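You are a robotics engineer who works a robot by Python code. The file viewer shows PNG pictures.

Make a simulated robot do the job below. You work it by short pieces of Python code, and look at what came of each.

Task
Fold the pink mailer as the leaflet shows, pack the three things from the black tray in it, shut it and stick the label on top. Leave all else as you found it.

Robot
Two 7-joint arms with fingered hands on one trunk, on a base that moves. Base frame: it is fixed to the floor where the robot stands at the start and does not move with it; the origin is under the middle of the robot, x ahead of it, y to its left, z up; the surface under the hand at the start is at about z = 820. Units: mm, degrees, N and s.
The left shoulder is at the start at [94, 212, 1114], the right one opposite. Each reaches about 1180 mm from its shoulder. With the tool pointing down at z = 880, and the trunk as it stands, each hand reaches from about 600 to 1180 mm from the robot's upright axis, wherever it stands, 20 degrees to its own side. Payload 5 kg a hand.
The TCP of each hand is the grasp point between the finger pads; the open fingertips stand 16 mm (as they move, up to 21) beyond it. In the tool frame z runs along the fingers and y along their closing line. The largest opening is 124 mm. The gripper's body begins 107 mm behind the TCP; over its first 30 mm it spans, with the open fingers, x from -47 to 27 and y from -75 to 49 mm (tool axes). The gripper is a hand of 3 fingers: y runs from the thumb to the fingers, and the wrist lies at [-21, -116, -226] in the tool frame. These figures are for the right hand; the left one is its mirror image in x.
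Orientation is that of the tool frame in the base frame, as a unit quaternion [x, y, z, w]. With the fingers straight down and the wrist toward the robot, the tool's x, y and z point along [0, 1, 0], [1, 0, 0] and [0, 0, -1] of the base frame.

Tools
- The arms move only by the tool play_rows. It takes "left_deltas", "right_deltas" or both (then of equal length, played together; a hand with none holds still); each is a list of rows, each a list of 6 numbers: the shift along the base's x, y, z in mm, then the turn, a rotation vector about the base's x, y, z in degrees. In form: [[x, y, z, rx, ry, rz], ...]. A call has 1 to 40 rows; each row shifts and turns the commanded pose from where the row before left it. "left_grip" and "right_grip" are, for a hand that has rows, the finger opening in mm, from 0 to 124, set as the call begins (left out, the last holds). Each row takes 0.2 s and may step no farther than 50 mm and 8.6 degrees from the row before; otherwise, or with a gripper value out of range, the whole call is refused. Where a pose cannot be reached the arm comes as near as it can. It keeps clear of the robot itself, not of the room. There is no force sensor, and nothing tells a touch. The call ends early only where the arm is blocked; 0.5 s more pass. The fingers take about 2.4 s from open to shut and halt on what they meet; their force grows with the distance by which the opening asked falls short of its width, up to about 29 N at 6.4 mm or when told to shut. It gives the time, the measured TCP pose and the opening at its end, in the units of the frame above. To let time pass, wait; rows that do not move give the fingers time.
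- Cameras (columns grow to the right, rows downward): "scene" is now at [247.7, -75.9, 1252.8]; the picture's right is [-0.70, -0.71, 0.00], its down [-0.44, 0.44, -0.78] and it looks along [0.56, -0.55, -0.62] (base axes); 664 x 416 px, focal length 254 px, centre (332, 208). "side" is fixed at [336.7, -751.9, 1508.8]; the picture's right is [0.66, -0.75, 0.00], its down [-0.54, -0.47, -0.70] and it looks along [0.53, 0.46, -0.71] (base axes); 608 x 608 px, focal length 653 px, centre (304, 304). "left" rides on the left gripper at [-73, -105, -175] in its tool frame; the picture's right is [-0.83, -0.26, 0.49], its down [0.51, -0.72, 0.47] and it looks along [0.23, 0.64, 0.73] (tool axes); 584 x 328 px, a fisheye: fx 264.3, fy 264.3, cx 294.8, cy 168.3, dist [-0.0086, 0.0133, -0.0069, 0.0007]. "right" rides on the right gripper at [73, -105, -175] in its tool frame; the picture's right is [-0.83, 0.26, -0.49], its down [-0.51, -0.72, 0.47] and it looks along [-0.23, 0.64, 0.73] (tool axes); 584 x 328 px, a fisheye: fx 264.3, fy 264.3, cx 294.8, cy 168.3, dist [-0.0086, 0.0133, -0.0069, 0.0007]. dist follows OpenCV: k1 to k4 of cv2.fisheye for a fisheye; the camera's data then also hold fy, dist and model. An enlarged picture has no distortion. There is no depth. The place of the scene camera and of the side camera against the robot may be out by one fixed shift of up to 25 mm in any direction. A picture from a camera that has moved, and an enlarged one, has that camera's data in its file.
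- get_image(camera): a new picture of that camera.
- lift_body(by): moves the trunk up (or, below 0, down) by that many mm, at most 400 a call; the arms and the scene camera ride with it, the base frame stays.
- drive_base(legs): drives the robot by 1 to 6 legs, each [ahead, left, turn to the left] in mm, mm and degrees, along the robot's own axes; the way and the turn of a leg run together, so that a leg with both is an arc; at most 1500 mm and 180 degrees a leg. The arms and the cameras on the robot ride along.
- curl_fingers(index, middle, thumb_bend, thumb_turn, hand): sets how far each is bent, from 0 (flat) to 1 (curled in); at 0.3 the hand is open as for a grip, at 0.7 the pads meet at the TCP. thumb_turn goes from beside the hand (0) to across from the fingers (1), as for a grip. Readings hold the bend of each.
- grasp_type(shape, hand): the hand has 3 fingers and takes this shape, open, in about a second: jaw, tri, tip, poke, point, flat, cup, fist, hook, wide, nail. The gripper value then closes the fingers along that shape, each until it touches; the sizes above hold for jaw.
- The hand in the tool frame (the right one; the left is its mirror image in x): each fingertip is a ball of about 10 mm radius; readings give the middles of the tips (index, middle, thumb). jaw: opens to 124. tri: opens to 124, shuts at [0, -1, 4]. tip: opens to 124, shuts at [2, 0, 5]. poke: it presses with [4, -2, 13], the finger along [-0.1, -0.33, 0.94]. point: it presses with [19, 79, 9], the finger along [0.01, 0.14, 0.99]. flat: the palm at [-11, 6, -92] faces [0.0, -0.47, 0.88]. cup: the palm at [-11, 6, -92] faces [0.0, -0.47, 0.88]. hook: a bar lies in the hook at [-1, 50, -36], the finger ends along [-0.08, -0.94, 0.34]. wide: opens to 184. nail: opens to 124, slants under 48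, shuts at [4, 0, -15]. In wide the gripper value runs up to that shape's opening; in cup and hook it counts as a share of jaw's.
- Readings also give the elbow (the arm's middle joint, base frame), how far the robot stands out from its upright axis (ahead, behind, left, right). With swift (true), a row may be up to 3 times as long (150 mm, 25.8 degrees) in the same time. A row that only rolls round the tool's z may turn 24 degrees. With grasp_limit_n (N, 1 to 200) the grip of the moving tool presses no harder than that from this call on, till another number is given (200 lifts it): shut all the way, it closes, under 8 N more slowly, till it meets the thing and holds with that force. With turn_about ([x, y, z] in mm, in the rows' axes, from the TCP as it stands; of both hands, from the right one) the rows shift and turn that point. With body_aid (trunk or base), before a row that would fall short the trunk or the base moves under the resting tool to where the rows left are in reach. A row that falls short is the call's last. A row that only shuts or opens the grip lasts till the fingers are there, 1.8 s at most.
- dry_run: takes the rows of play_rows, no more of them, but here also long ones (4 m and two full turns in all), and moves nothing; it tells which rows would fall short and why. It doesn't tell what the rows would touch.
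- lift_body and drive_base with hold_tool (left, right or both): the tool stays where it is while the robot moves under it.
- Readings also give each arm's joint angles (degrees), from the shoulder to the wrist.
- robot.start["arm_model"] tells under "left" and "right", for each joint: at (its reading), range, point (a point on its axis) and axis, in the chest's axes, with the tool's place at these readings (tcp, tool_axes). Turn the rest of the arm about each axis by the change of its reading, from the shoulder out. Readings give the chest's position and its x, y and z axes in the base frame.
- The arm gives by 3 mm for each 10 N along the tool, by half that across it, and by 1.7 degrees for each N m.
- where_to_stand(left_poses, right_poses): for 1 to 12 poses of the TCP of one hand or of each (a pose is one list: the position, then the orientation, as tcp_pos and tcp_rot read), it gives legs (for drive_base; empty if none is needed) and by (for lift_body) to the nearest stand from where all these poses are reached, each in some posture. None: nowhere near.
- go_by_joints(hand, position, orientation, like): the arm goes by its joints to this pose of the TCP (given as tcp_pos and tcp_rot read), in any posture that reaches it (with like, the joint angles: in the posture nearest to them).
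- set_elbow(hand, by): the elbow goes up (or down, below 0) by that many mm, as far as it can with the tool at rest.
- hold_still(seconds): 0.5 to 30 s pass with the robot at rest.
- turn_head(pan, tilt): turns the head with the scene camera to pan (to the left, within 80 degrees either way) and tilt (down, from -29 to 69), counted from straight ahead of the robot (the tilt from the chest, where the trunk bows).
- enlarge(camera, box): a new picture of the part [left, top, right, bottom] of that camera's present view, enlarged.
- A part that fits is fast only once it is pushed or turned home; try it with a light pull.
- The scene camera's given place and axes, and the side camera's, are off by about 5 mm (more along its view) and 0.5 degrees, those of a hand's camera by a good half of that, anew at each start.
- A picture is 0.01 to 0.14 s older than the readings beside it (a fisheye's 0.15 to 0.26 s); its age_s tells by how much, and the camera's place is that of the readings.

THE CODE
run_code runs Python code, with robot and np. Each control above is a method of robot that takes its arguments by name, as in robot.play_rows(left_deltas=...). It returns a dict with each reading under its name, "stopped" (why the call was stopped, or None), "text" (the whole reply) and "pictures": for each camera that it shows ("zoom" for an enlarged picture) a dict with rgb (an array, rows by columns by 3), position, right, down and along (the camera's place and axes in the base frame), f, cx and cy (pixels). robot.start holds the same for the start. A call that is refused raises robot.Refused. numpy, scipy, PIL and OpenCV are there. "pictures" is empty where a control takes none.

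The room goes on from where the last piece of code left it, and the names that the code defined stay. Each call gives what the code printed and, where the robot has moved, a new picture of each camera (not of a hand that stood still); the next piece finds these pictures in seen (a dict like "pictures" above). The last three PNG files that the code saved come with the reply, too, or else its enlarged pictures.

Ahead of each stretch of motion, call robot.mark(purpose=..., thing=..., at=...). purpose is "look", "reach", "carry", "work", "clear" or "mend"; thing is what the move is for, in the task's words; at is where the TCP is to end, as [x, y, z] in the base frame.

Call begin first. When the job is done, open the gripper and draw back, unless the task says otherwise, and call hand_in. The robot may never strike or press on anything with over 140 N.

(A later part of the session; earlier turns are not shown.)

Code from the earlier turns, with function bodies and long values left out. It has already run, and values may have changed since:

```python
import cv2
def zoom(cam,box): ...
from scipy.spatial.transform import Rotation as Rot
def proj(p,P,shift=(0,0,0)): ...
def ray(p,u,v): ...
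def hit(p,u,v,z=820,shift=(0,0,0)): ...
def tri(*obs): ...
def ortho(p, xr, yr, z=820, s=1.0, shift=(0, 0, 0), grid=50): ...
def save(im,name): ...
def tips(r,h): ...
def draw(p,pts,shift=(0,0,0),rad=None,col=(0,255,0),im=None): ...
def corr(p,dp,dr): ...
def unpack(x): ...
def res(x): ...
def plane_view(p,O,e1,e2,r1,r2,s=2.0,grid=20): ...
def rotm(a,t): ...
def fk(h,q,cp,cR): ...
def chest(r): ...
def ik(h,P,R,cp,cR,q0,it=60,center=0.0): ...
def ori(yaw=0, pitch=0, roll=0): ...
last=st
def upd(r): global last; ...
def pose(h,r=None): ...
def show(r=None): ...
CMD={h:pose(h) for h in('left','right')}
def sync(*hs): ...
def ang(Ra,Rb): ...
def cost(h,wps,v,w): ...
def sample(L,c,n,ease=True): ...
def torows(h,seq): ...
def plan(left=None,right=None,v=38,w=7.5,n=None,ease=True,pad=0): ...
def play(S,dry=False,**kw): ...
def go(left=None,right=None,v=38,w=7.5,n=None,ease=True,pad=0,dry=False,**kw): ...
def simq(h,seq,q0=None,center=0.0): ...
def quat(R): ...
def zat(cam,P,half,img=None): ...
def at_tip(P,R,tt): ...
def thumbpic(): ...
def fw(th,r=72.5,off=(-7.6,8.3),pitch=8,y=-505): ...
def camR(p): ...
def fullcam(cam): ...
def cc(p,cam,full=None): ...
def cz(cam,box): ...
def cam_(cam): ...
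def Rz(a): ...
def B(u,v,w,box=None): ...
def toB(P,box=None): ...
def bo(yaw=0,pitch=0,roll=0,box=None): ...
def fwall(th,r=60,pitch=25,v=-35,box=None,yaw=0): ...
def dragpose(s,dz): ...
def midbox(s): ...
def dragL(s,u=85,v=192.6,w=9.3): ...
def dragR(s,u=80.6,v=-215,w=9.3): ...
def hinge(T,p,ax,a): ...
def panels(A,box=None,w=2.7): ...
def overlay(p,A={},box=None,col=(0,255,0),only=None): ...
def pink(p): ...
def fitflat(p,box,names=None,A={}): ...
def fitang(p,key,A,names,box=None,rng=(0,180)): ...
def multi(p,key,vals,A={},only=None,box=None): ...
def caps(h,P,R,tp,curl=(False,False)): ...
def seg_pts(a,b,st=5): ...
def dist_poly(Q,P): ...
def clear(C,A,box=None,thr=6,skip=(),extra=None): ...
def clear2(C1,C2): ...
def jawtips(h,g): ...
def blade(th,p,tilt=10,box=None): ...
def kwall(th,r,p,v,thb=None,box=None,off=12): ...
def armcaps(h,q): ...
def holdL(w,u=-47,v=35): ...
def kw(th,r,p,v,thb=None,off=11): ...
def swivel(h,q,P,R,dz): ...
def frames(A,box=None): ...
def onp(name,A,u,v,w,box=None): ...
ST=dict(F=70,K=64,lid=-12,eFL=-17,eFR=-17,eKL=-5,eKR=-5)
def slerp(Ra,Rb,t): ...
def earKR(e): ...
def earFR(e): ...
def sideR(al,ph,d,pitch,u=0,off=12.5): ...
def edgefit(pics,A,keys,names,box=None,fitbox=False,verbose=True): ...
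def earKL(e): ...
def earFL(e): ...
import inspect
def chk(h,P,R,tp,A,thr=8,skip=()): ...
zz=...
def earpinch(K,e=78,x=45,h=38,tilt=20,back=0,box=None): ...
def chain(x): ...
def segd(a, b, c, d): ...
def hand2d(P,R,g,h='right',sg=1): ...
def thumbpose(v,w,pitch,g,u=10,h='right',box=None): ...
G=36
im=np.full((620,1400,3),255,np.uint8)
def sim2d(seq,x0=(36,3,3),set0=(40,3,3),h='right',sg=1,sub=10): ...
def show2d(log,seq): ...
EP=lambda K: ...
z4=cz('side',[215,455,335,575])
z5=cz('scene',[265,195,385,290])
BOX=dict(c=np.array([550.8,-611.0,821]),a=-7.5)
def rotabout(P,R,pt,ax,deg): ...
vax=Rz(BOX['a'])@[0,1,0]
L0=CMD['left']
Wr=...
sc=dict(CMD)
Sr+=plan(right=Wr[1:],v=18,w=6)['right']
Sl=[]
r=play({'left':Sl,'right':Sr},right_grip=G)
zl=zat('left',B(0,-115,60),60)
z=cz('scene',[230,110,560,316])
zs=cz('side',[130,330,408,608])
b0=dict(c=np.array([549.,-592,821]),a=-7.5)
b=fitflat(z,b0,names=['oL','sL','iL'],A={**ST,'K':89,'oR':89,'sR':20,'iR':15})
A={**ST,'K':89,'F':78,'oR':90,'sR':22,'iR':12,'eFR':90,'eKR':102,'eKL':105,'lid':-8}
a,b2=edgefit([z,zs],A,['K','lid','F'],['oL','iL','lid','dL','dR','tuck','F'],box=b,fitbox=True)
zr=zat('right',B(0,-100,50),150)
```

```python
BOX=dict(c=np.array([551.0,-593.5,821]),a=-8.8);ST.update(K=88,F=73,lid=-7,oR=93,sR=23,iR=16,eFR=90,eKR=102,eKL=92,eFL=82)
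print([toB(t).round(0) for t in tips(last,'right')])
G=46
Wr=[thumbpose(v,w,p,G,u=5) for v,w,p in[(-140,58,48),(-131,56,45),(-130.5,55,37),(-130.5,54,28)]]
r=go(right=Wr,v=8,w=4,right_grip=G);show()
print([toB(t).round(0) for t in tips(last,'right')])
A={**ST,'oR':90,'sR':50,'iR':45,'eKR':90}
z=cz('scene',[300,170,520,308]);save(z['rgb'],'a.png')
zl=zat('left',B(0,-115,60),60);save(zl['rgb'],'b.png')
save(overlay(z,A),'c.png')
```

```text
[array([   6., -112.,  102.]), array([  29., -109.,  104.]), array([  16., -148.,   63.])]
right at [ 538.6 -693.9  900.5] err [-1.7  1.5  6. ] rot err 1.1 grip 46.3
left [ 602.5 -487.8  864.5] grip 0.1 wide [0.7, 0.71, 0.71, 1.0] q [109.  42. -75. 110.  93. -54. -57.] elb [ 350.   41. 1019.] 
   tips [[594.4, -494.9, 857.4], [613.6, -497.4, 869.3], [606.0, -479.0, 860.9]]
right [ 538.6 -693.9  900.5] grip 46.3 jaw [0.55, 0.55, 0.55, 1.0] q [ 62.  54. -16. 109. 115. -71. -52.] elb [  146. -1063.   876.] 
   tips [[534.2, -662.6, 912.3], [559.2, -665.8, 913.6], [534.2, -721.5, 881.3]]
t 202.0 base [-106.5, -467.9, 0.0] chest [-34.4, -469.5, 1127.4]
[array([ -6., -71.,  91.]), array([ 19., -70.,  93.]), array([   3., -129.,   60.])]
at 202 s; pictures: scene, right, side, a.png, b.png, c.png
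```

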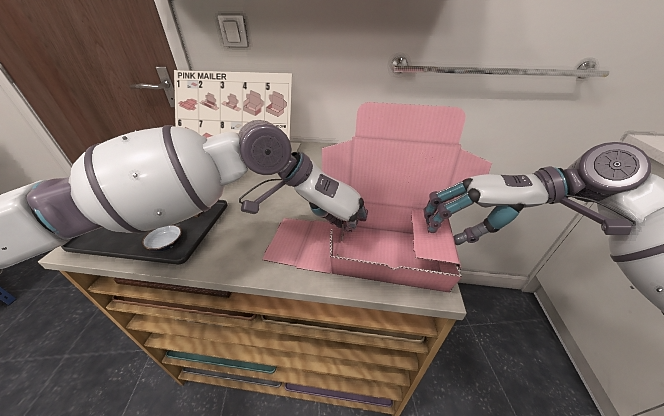

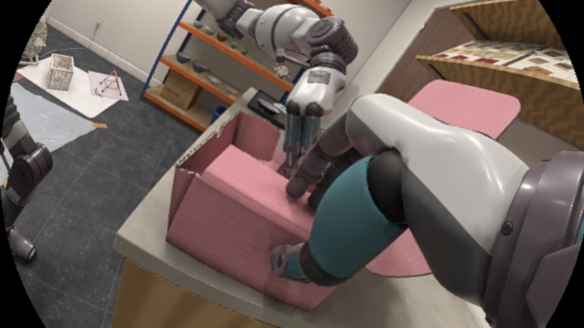

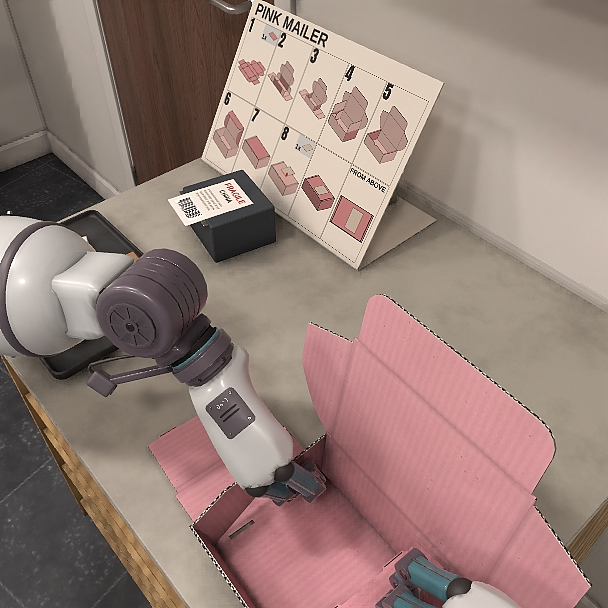

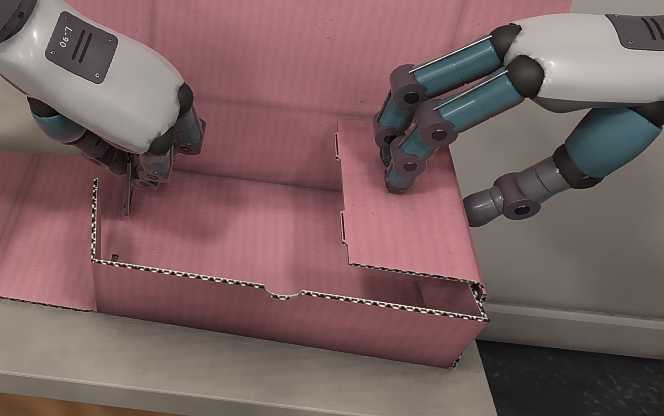

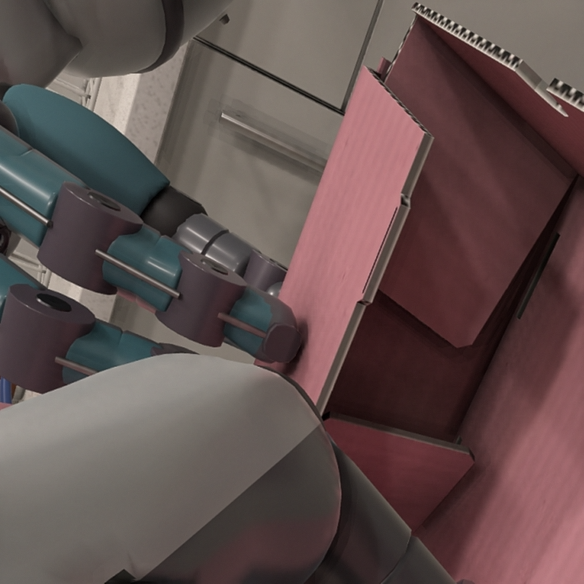

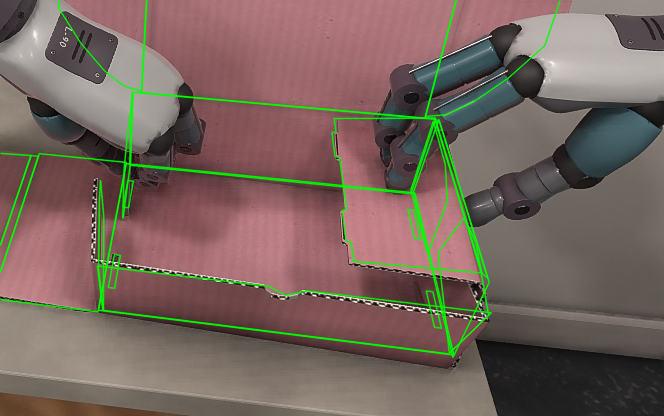

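```python
CMD['right']=(CMD['right'][0]+[-1.7,0.1,7.9],CMD['right'][1]);CMD['left']=(CMD['left'][0]-[1.6,0.4,0.1],CMD['left'][1])
z=cz('scene',[230,110,560,316]);zs=cz('side',[130,330,408,608])
b0=dict(c=np.array([547.,-593,821]),a=-11)
A={**ST,'K':88,'F':74,'oR':90,'sR':47,'iR':41,'eFR':92,'eKR':105}
a,b2=edgefit([z,zs],A,['K','lid'],['oL','iL','lid','dL','dR','tuck'],box=b0,fitbox=True)
z2=cz('scene',[400,200,490,300]);save(np.hstack([z2['rgb'],overlay(z2,a,b2)]),'a.png')
zl=zat('left',B(0,-115,50),55);save(np.hstack([zl['rgb'],overlay(zl,a,b2,only=['oR','iR','sR','eFR','eKR','floor'])]),'b.png')
zr=zat('right',B(-30,-110,50),95);save(np.hstack([zr['rgb'],overlay(zr,a,b2,only=['oR','iR','sR','F'])]),'c.png')
```

```text
{'K': np.float64(87.4), 'lid': np.float64(-5.9)} {'c': array([ 548.3, -592.6,  821. ]), 'a': np.float64(-10.924747303378629)}
at 202 s; pictures: a.png, b.png, c.png
```

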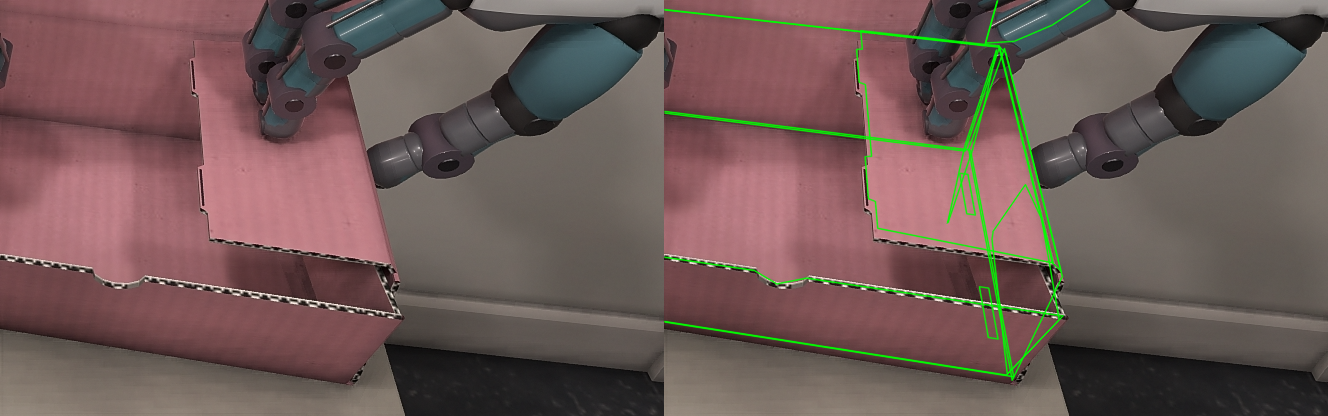

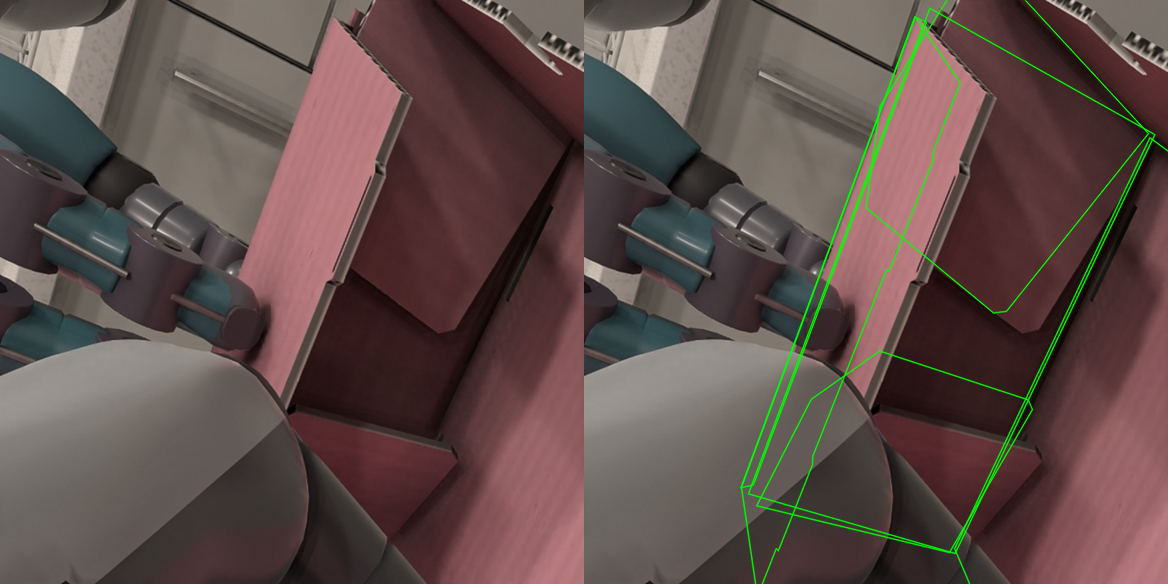

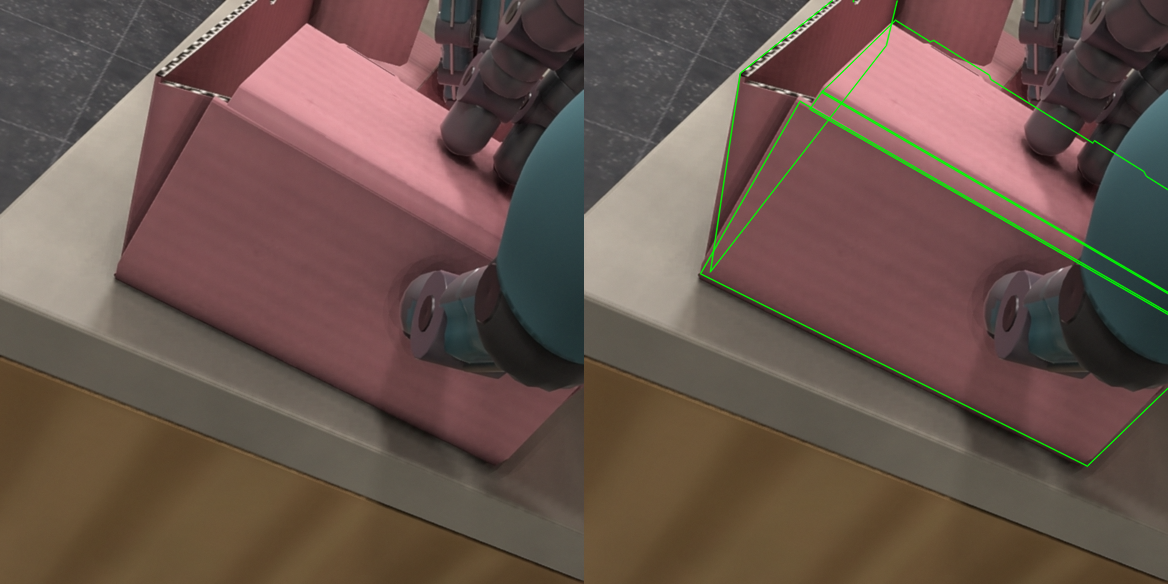

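```python
BOX=b2
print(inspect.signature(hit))
for n,px,w in[('slot front',(550,206),2.7),('slot back',(510,300),2.7),('ear bottom corner',(457,457),5),('corner floor',(572,140),2.7),('crease',(430,440),2.7)]:
    print(n,toB(hit(zl,px,821+w)).round(1))
print(toB(zl['position']))
zz=zat('left',B(30,-100,35),28);save(zz['rgb'],'a.png')
im=zl['rgb'].copy()
for e,c in((100,(0,255,0)),(110,(0,0,255)),(120,(255,255,0))):
    im=overlay({**zl,'rgb':im},{**a,'eKR':e},BOX,col=c,only=['eKR','slotFR','floor'])
save(im,'b.png')
```

```text
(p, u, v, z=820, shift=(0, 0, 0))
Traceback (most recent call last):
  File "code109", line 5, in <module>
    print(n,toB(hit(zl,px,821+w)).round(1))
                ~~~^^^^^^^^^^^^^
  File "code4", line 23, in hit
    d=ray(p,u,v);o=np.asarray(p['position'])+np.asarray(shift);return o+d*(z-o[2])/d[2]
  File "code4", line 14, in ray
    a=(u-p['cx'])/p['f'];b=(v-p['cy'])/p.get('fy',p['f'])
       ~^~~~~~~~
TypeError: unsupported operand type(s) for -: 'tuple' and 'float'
at 202 s; pictures: none, as the robot has not moved
```

```python
for n,px,w in[('slot front',(550,206),2.7),('slot back',(510,300),2.7),('ear bottom corner',(457,457),5),('corner floor',(572,140),2.7),('crease',(430,440),2.7)]:
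    print(n,toB(hit(zl,*px,821+w)).round(1))
print(toB(zl['position']))
zz=zat('left',B(30,-100,35),28);save(zz['rgb'],'a.png')
im=zl['rgb'].copy()
for e,c in((100,(0,255,0)),(110,(0,0,255)),(120,(255,255,0))):
    im=overlay({**zl,'rgb':im},{**a,'eKR':e},BOX,col=c,only=['eKR','slotFR','floor'])
save(im,'b.png')
```

```text
slot front [ -57.8 -105.9    2.7]
slot back [ -27.7 -102.3    2.7]
ear bottom corner [ 20.1 -81.7   5. ]
corner floor [ -77.  -112.3    2.7]
crease [  27.9 -111.2    2.7]
[-94.1 244.9 162.9]
at 202 s; pictures: a.png, b.png
```

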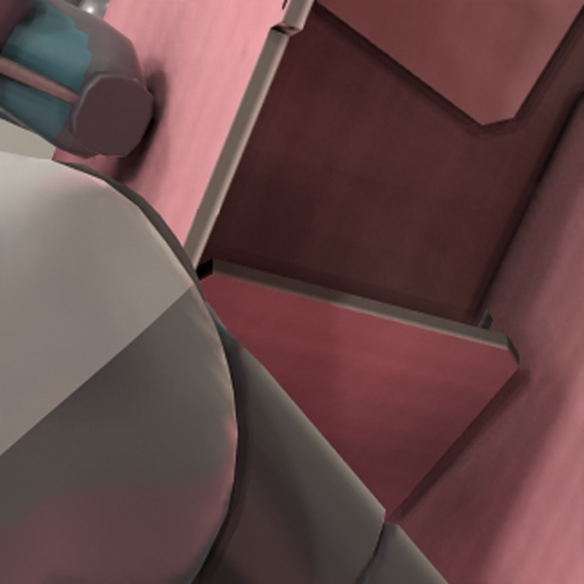

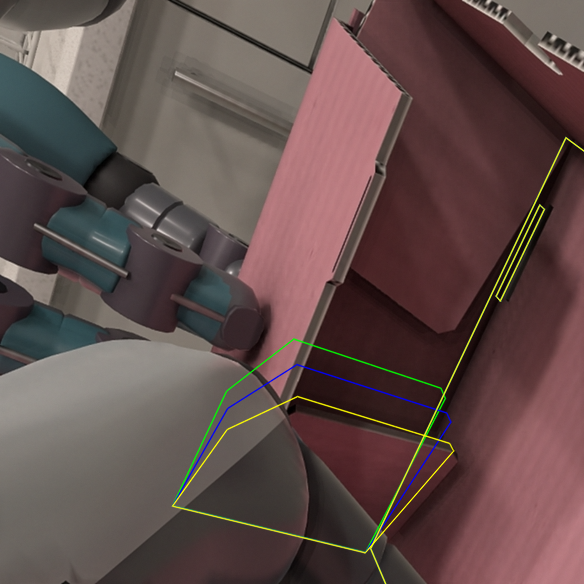

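```python
vax=Rz(BOX['a'])@[0,1,0];uax=Rz(BOX['a'])@[1,0,0]
print([toB(t).round(0) for t in tips(last,'right')])
P,R=CMD['right'];r=go(right=[(P-5*vax,R)],n=2);show()
zl=zat('left',B(0,-115,50),55);save(zl['rgb'],'b.png')
zr=zat('right',B(-30,-110,50),95);save(np.hstack([zr['rgb'],overlay(zr,a,BOX,only=['oR','iR','sR','F'])]),'c.png')
```

```text
[array([ -1., -71.,  91.]), array([ 25., -70.,  93.]), array([  11., -129.,   60.])]
right at [ 538.  -697.9  899.6] err [ 0.4  2.3 -2.8] rot err 1.2 grip 47.1
left [ 602.8 -487.6  864.5] grip 0.1 wide [0.7, 0.71, 0.71, 1.0] q [109.  42. -75. 110.  93. -54. -57.] elb [ 351.   38. 1020.] 
   tips [[596.5, -494.4, 856.6], [615.2, -500.0, 867.8], [606.3, -478.8, 860.9]]
right [ 538.  -697.9  899.6] grip 47.1 jaw [0.55, 0.53, 0.55, 1.0] q [ 62.  54. -16. 109. 116. -71. -52.] elb [  146. -1064.   877.] 
   tips [[533.7, -665.3, 910.4], [558.7, -667.6, 911.9], [533.6, -725.5, 880.4]]
t 202.9 base [-106.4, -467.9, 0.0] chest [-34.1, -469.3, 1127.4]
at 203 s; pictures: scene, right, side, b.png, c.png
```

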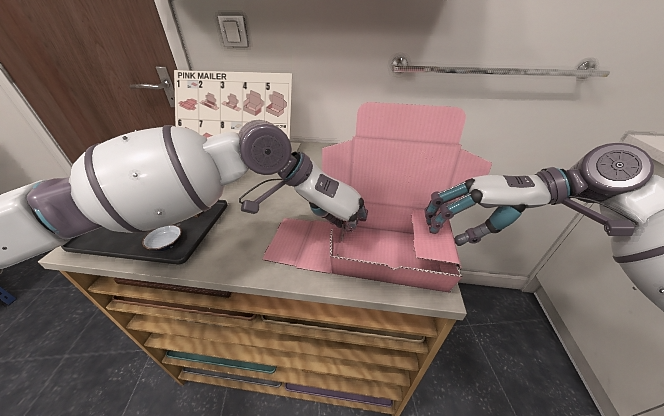

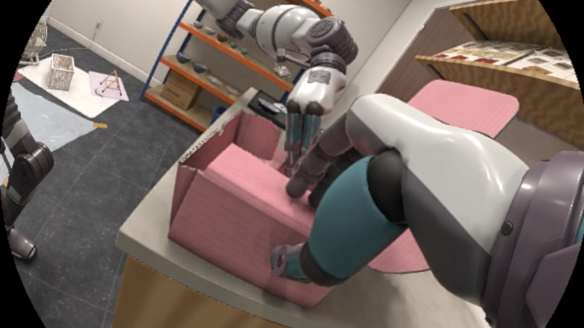

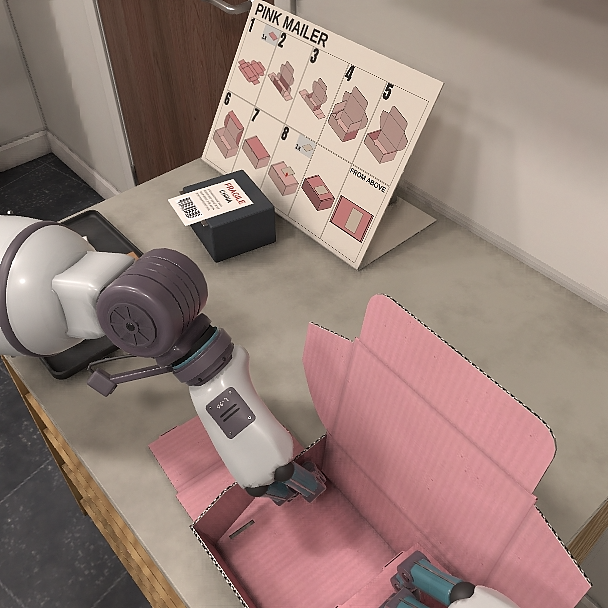

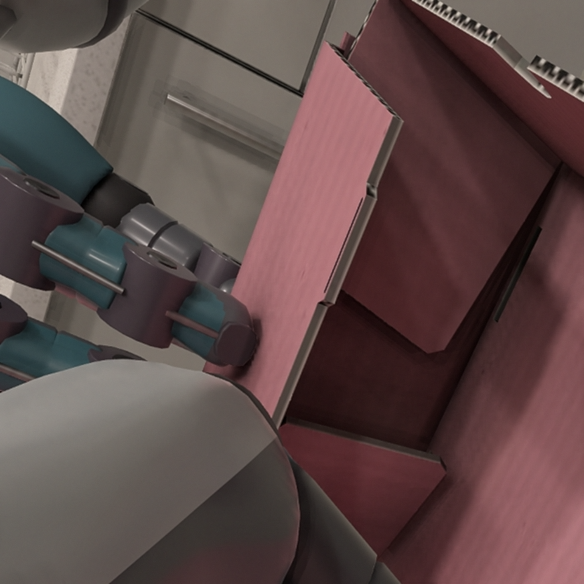

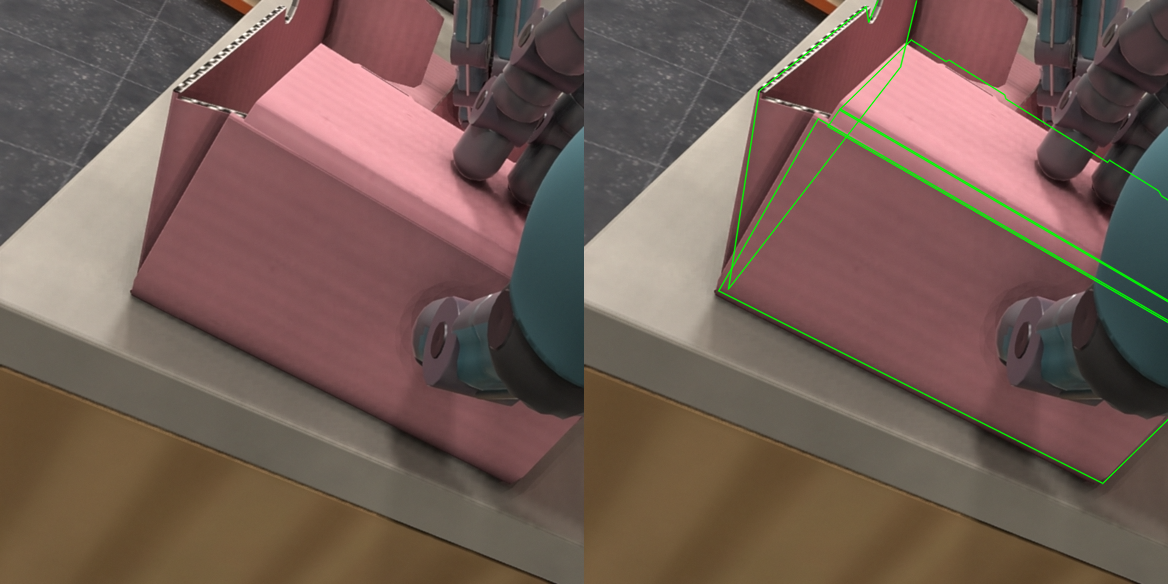

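```python
z1=zat('left',B(10,112,8),30);z2=zat('left',B(25,-88,8),18)
save(np.hstack([z1['rgb'],z2['rgb']]),'a.png')
z3=zat('scene',B(15,112,20),22);save(z3['rgb'],'b.png')
z4=cz('side',[290,410,440,560]);save(np.hstack([z4['rgb'],overlay(z4,{**a,'K':88},BOX,only=['K','floor','eKL'])]),'c.png')
```

```text
at 203 s; pictures: a.png, b.png, c.png
```

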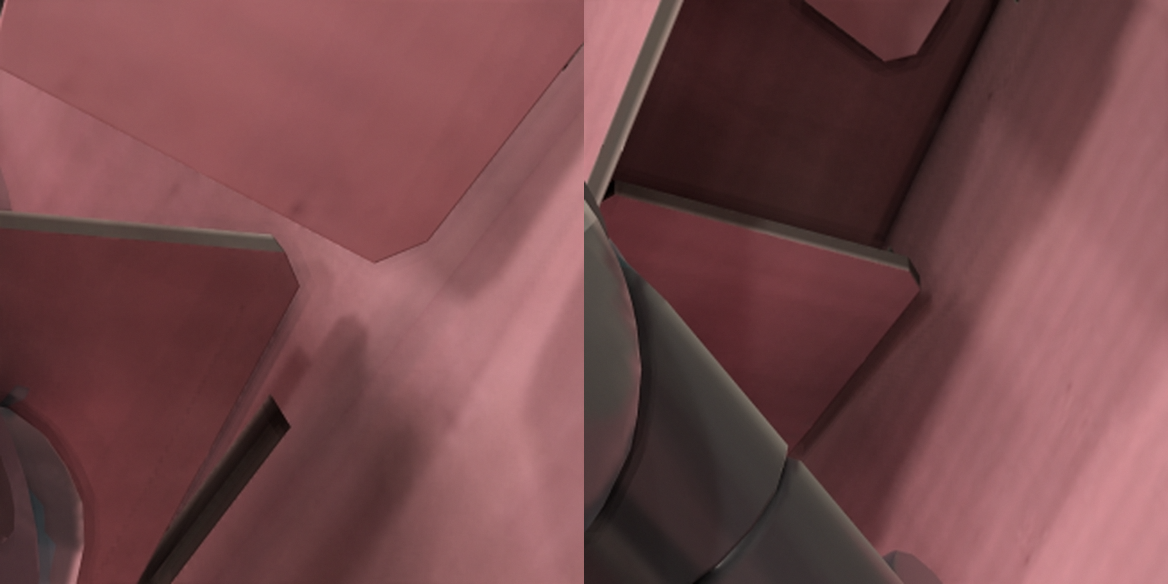

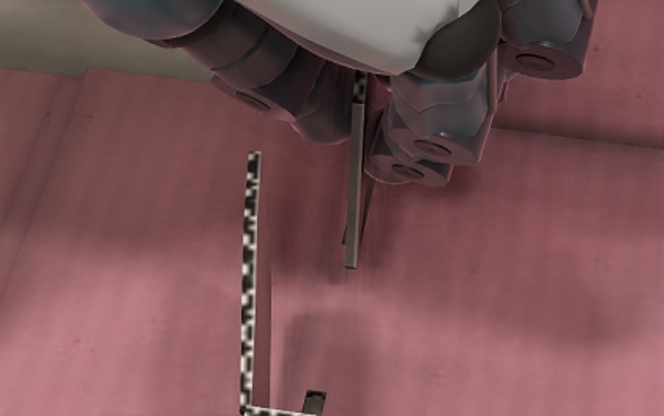

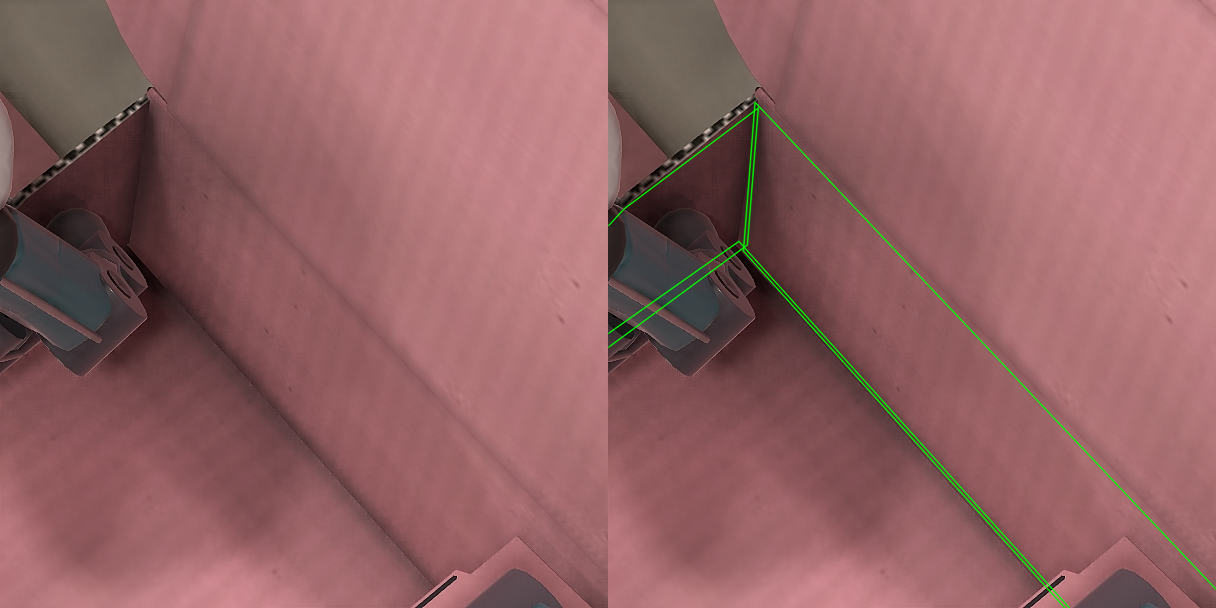

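```python
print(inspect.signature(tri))
s1=hit(z1,280.5,412,823.7);s3=hit(z3,353,243,823.7);print(toB(s1),toB(s3))
tgt=B(25,111.2,2.7)
def shifted(p,d): return {**p,'position':np.array(p['position'])+d}
p1=shifted(z1,tgt-s1);p3=shifted(z3,tgt-s3)
def tri2(L):
    Am=np.zeros((3,3));bm=np.zeros(3)
    for p,u,v in L:
        d=ray(p,u,v);d=d/np.linalg.norm(d);M=np.eye(3)-np.outer(d,d);Am+=M;bm+=M@np.array(p['position'])
    X=np.linalg.solve(Am,bm);return X,[round(float(np.linalg.norm(np.cross(X-p['position'],ray(p,u,v)/np.linalg.norm(ray(p,u,v))))),1) for p,u,v in L]
X,e=tri2([(p1,298,285),(p3,346,267)]);print(toB(X),e)
# chamfer lower corner of the same ear, and top corner
zt=zat('left',B(20,112,40),75);save(np.hstack([zt['rgb'],overlay(shifted(zt,tgt-s1),{**a,'K':88,'eKL':93},BOX,only=['eKL','slotKL'])]),'a.png')
zt=zat('scene',B(60,-110,50),30);save(zt['rgb'],'b.png')
zt=zat('right',B(70,-117,40),60);save(zt['rgb'],'c.png')
```

```text
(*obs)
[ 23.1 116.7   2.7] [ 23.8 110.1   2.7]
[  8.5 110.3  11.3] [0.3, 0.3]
at 203 s; pictures: a.png, b.png, c.png
```

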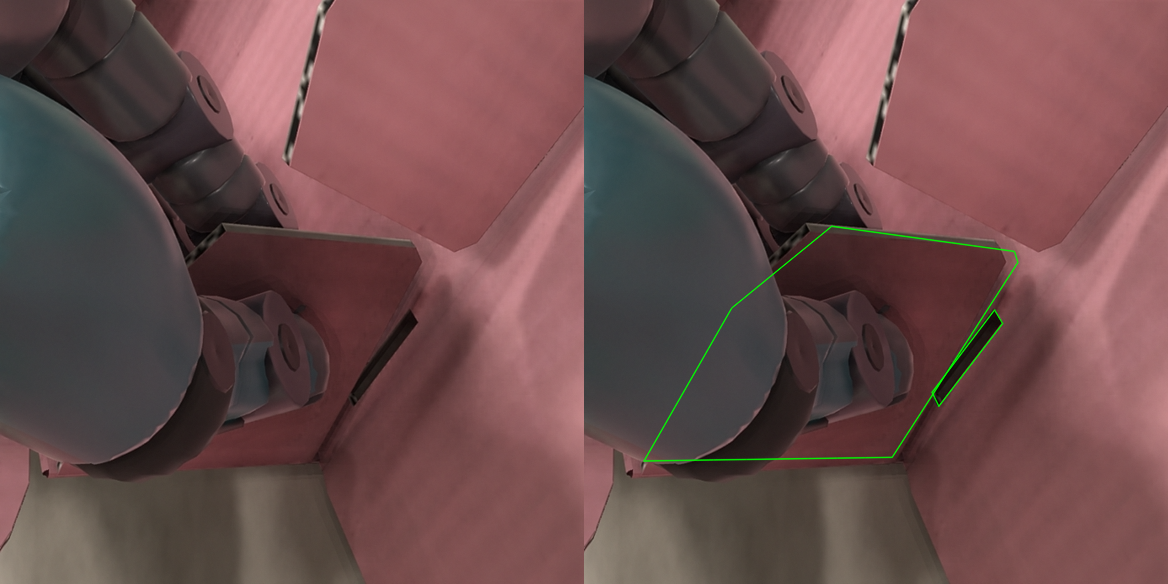

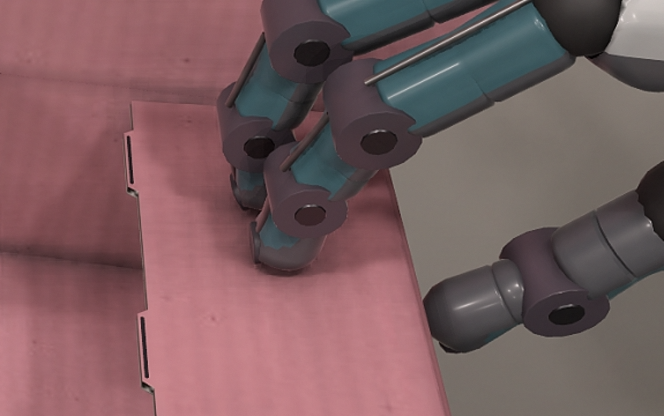

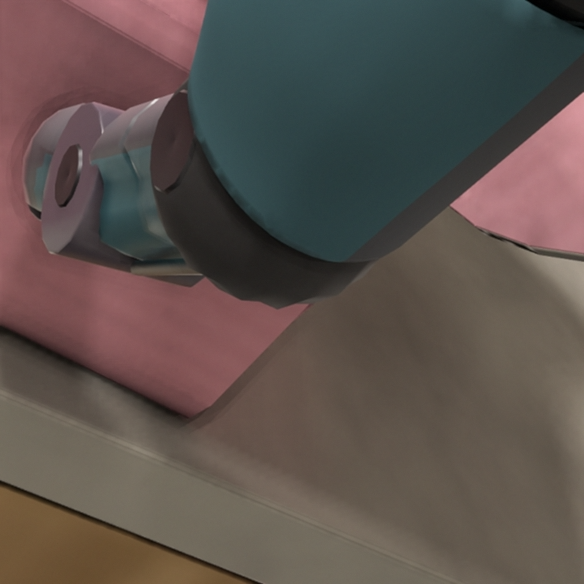

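```python
zA=zat('scene',B(-80,-117,42),24);zB=zat('right',B(-80,-117,42),50)
save(cv2.resize(zA['rgb'],None,fx=1.5,fy=1.5,interpolation=cv2.INTER_CUBIC),'a.png');save(zB['rgb'],'b.png')
for zz in(zA,zB): print([proj(zz,B(-78,-118.85,w)).round(1) for w in(0,77)])
```

```text
[array([286.9, 321.9]), array([394.6, 102.5])]
[array([246.8, 444.3]), array([430.8, 125.8])]
at 203 s; pictures: a.png, b.png
```

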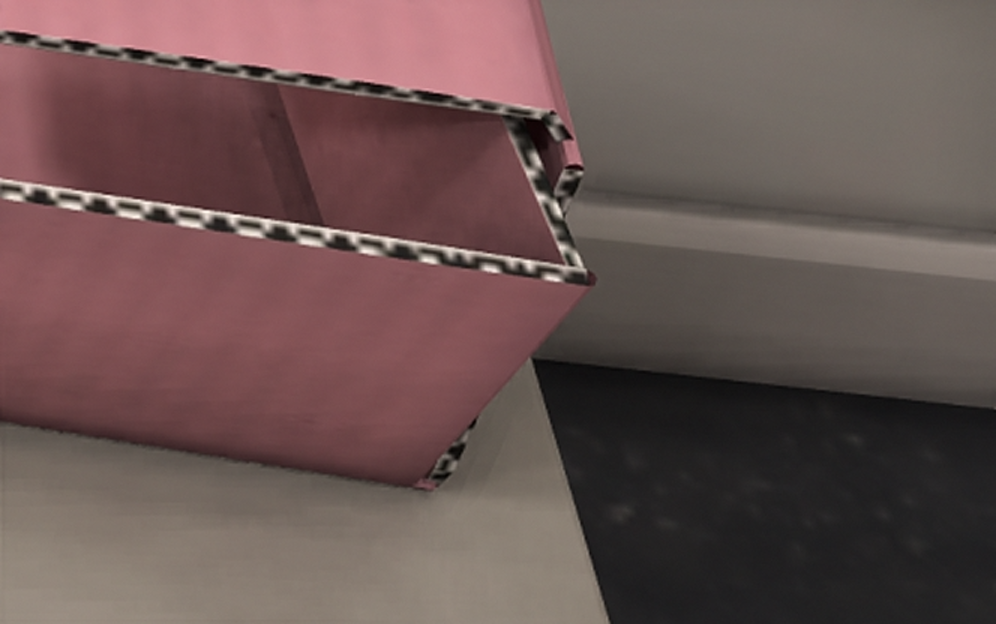

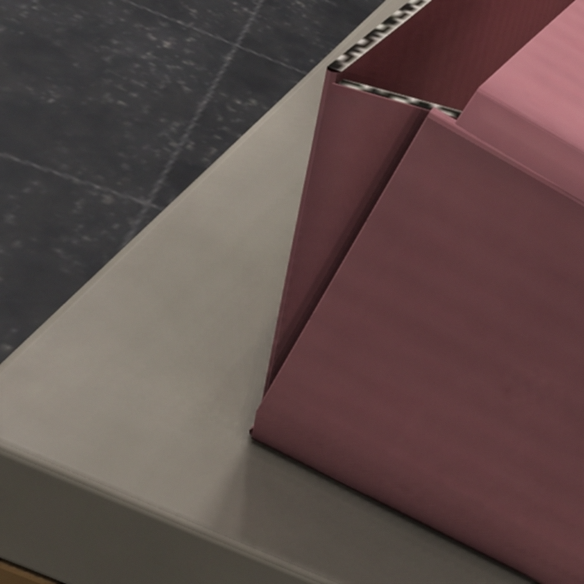

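```python
P,R=CMD['right']
r=go(left=[rotabout(*CMD['left'],B(76.5,0,1.4),-vax,4.0)],right=[(P-6*vax+[0,0,1.5],R)],n=3);show()
zl=zat('left',B(0,-115,50),55);save(zl['rgb'],'b.png')
zA=zat('scene',B(-80,-117,42),24);save(cv2.resize(zA['rgb'],None,fx=1.5,fy=1.5,interpolation=cv2.INTER_CUBIC),'a.png');print([1.5*proj(zA,B(-78,-118.85,w)).round(1) for w in(0,77)])
```

```text
left at [ 600.6 -486.6  859.9] err [ 2.1  0.7 -2.3] rot err 0.6 grip 0.1
right at [ 536.7 -703.7  899.3] err [ 0.2  2.4 -4.6] rot err 0.7 grip 45.1
left [ 600.6 -486.6  859.9] grip 0.1 wide [0.7, 0.7, 0.71, 1.0] q [108.  43. -75. 112.  89. -51. -58.] elb [ 339.   48. 1014.] 
   tips [[594.0, -493.1, 851.6], [612.1, -499.2, 863.8], [605.6, -478.0, 857.0]]
right [ 536.7 -703.7  899.3] grip 45.1 jaw [0.55, 0.56, 0.55, 1.0] q [ 62.  55. -15. 108. 116. -72. -52.] elb [  145. -1068.   881.] 
   tips [[531.7, -672.1, 910.6], [555.9, -676.6, 909.6], [532.3, -731.5, 880.3]]
t 204.2 base [-106.4, -467.9, 0.0] chest [-34.0, -469.4, 1127.4]
[array([429.6, 482.5]), array([591. , 153.6])]
at 204 s; pictures: scene, right, left, side, b.png, a.png
```

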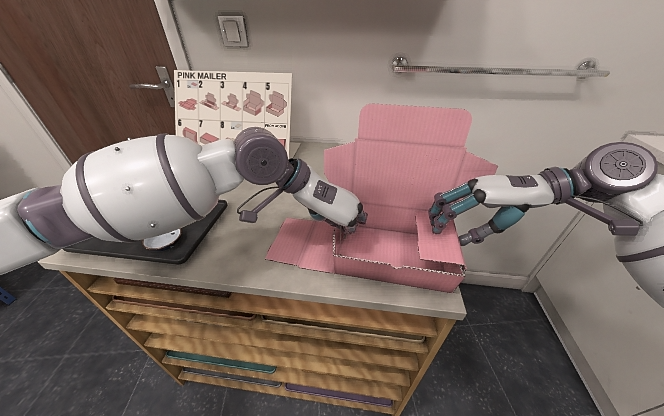

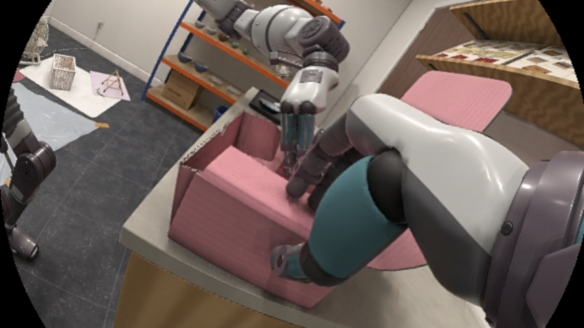

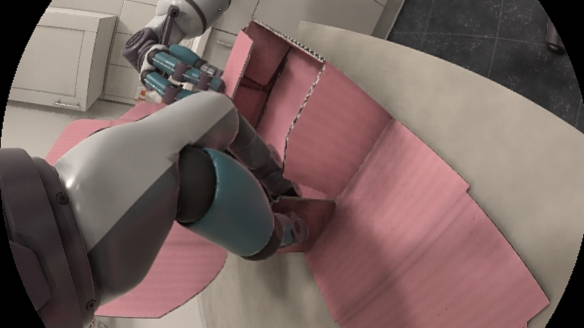

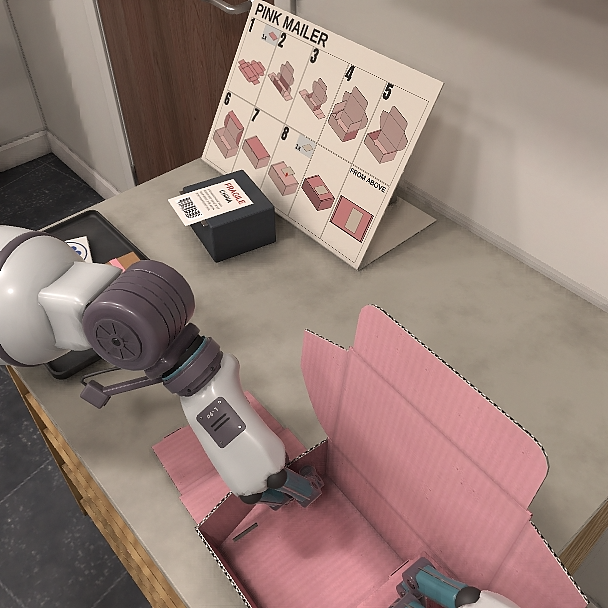

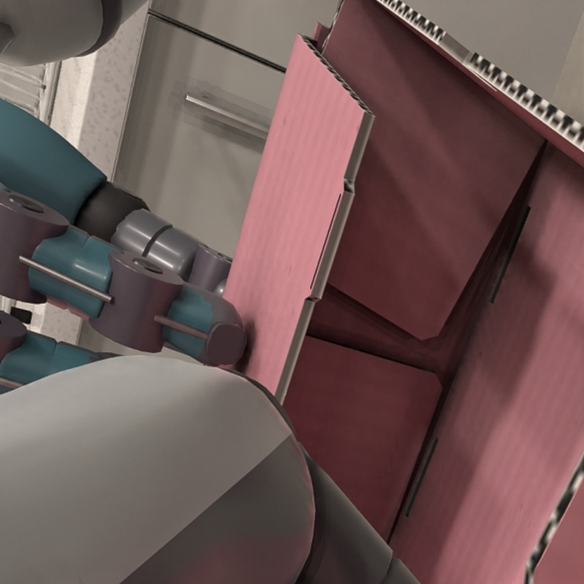

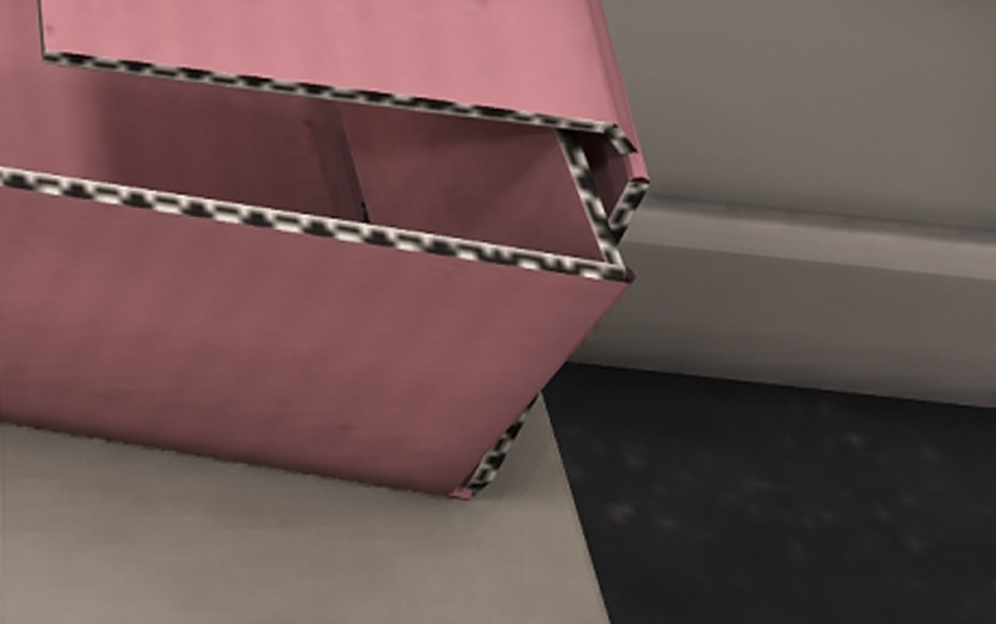

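```python
z=cz('scene',[230,110,560,316]);zs=cz('side',[130,330,408,608])
a,b2=edgefit([z,zs],{**ST,'K':90,'F':75,'oR':89,'sR':47,'iR':43,'eFR':92,'eKR':90},['K','lid'],['oL','iL','lid','dL','dR','tuck'],box=dict(c=np.array([547.,-596,821]),a=-11.3),fitbox=True)
BOX=b2;ST.update(a);vax=Rz(BOX['a'])@[0,1,0];uax=Rz(BOX['a'])@[1,0,0]
t=toB(tips(last,'right')[2]);print(t)
vt=t[1]-1.5
Wr=[thumbpose(vt,w,p,G,u=6) for w,p in[(58,20),(54,11),(48,3)]]
r=go(right=Wr,v=8,w=4);show()
print([toB(t).round(0) for t in tips(last,'right')])
zl=zat('left',B(0,-115,50),55);save(zl['rgb'],'b.png')
zA=zat('scene',B(-40,-100,42),38);save(cv2.resize(zA['rgb'],None,fx=1.5,fy=1.5,interpolation=cv2.INTER_CUBIC),'a.png')
zr=zat('right',B(-50,-110,50),70);save(zr['rgb'],'c.png')
```

```text
{'K': np.float64(91.9), 'lid': np.float64(-7.6)} {'c': array([ 547.6, -598.3,  821. ]), 'a': np.float64(-11.459665946952308)}
[  11.4 -133.6   59.3]
right at [ 536.6 -696.5  900.2] err [ 3.2  2.3 25.4] rot err 4.2 grip 45.5
left [ 600.6 -486.1  860.3] grip 0.1 wide [0.7, 0.7, 0.7, 1.0] q [108.  43. -75. 112.  88. -51. -58.] elb [ 340.   43. 1014.] 
   tips [[594.1, -492.5, 851.9], [612.1, -498.7, 864.3], [605.6, -477.5, 857.5]]
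right [ 536.6 -696.5  900.2] grip 45.5 jaw [0.56, 0.61, 0.55, 1.0] q [ 76.  56. -28. 113.  98. -79. -36.] elb [  194. -1073.   925.] 
   tips [[533.9, -662.7, 899.3], [556.9, -673.5, 903.0], [530.2, -728.9, 892.5]]
t 206.5 base [-106.4, -467.9, 0.0] chest [-37.8, -467.9, 1127.2]
[array([ -1., -66.,  78.]), array([ 24., -72.,  82.]), array([   9., -131.,   71.])]
at 207 s; pictures: scene, right, side, b.png, a.png, c.png
```

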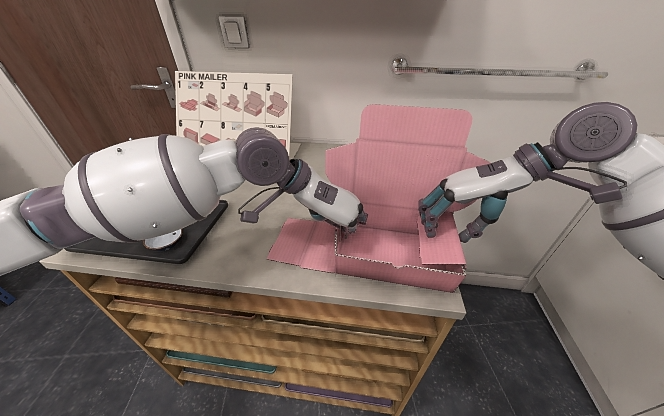

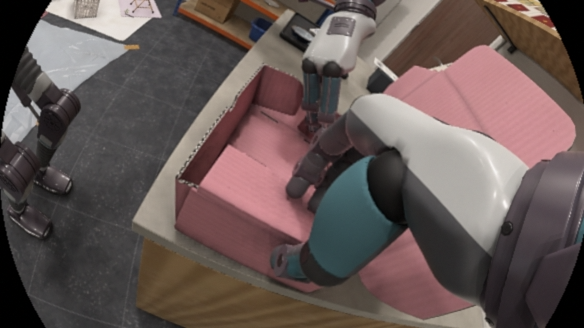

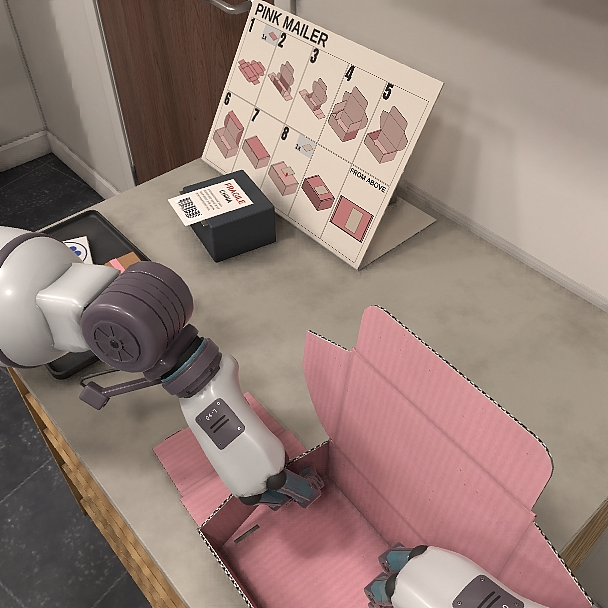

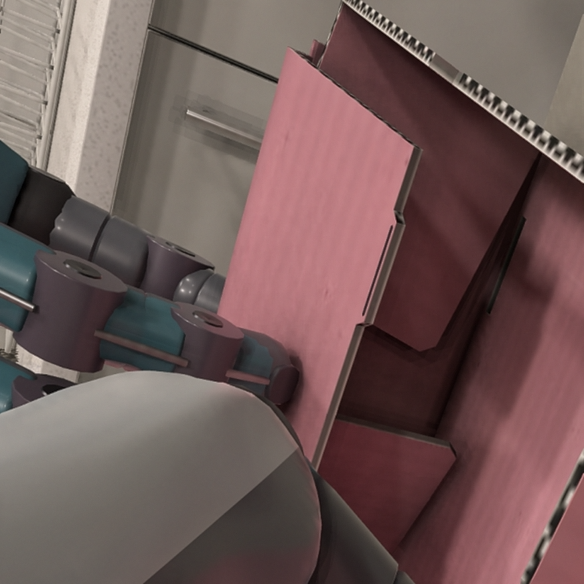

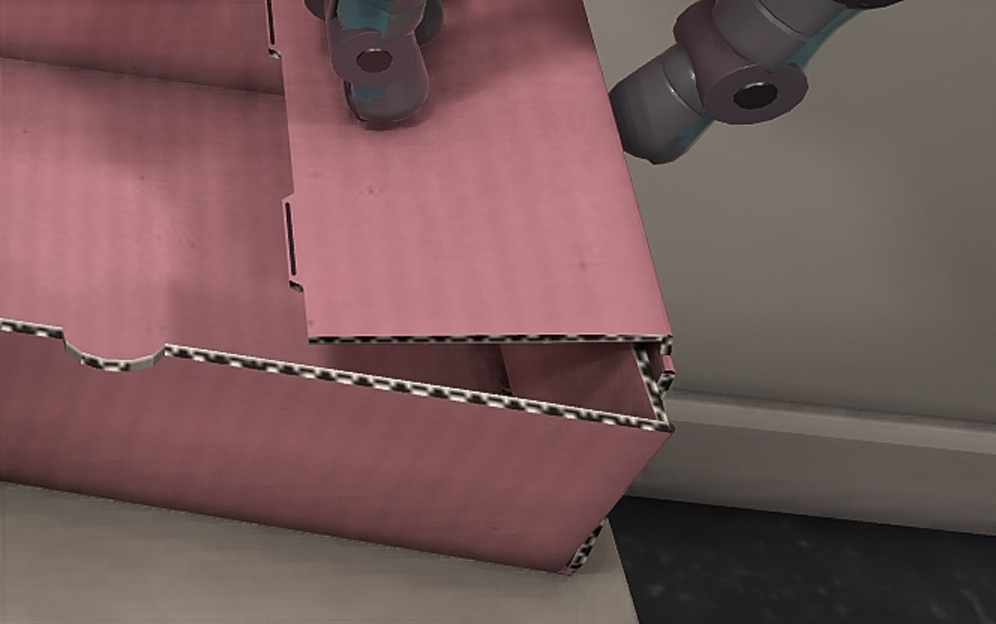

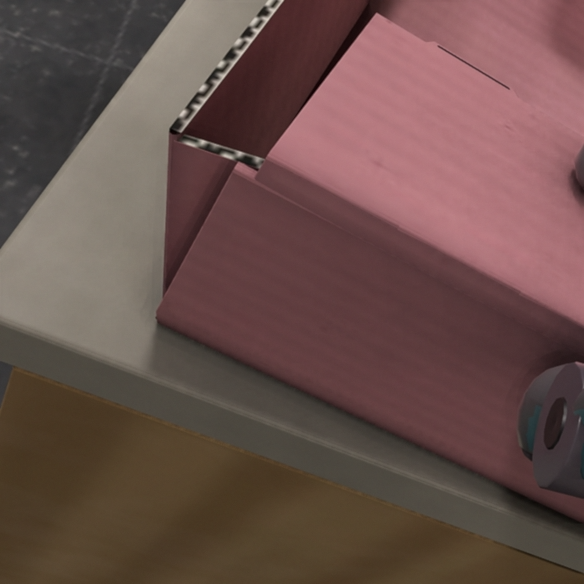

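```python
robot.mark(purpose='mend',thing='right side wall of the pink mailer',at=thumbpose(-138,62,31,G,u=8)[0].tolist())
Wr=[thumbpose(-133,72,10,G,u=8),thumbpose(-135,68,22,G,u=8),thumbpose(-138,63,31,G,u=8)]
PL,RL=CMD['left']
Sr=plan(right=Wr,v=14,w=5,ease=False)['right'];n=len(Sr)
Sl=[(PL+vax*9*np.clip((i-2)/(n-3),0,1)+np.array([0,0,1.0])*np.clip((i-2)/(n-3),0,1),RL) for i in range(n)]
r=play({'left':Sl,'right':Sr});show()
print([toB(t).round(0) for t in tips(last,'right')],last['left_fingertips'])
zl=zat('left',B(0,-115,50),55);save(zl['rgb'],'b.png')
zA=zat('scene',B(-80,-117,42),24);save(cv2.resize(zA['rgb'],None,fx=1.5,fy=1.5,interpolation=cv2.INTER_CUBIC),'a.png');print([1.5*proj(zA,B(-78,-118.85,w)).round(1) for w in(0,77)])
```

```text
left at [ 600.5 -478.5  861.7] err [ 0.2 -0.1 -1.5] rot err 0.3 grip 0.1
right at [ 533.5 -707.2  897.7] err [ 0.1  1.4 -7.2] rot err 0.3 grip 45.8
left [ 600.5 -478.5  861.7] grip 0.1 wide [0.7, 0.7, 0.7, 1.0] q [107.  44. -75. 112.  89. -51. -58.] elb [ 337.   51. 1015.] 
   tips [[593.9, -484.9, 853.4], [611.9, -492.0, 865.3], [605.5, -469.9, 858.8]]
right [ 533.5 -707.2  897.7] grip 45.8 jaw [0.55, 0.56, 0.55, 1.0] q [ 58.  56. -13. 110. 117. -68. -53.] elb [  128. -1074.   878.] 
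   tips [[530.3, -675.3, 910.7], [554.6, -680.2, 909.9], [528.3, -735.0, 878.0]]
t 209.1 base [-106.4, -467.9, 0.0] chest [-32.4, -469.6, 1127.5]
[array([ -2., -79.,  90.]), array([ 23., -79.,  89.]), array([   8., -138.,   57.])] [[-7.7, 8.3, 5.1], [15.0, 8.7, 5.0], [0.0, -9.8, 3.3]]
[array([428.4, 479. ]), array([594.5, 149.7])]
at 209 s; pictures: scene, right, left, side, b.png, a.png
```

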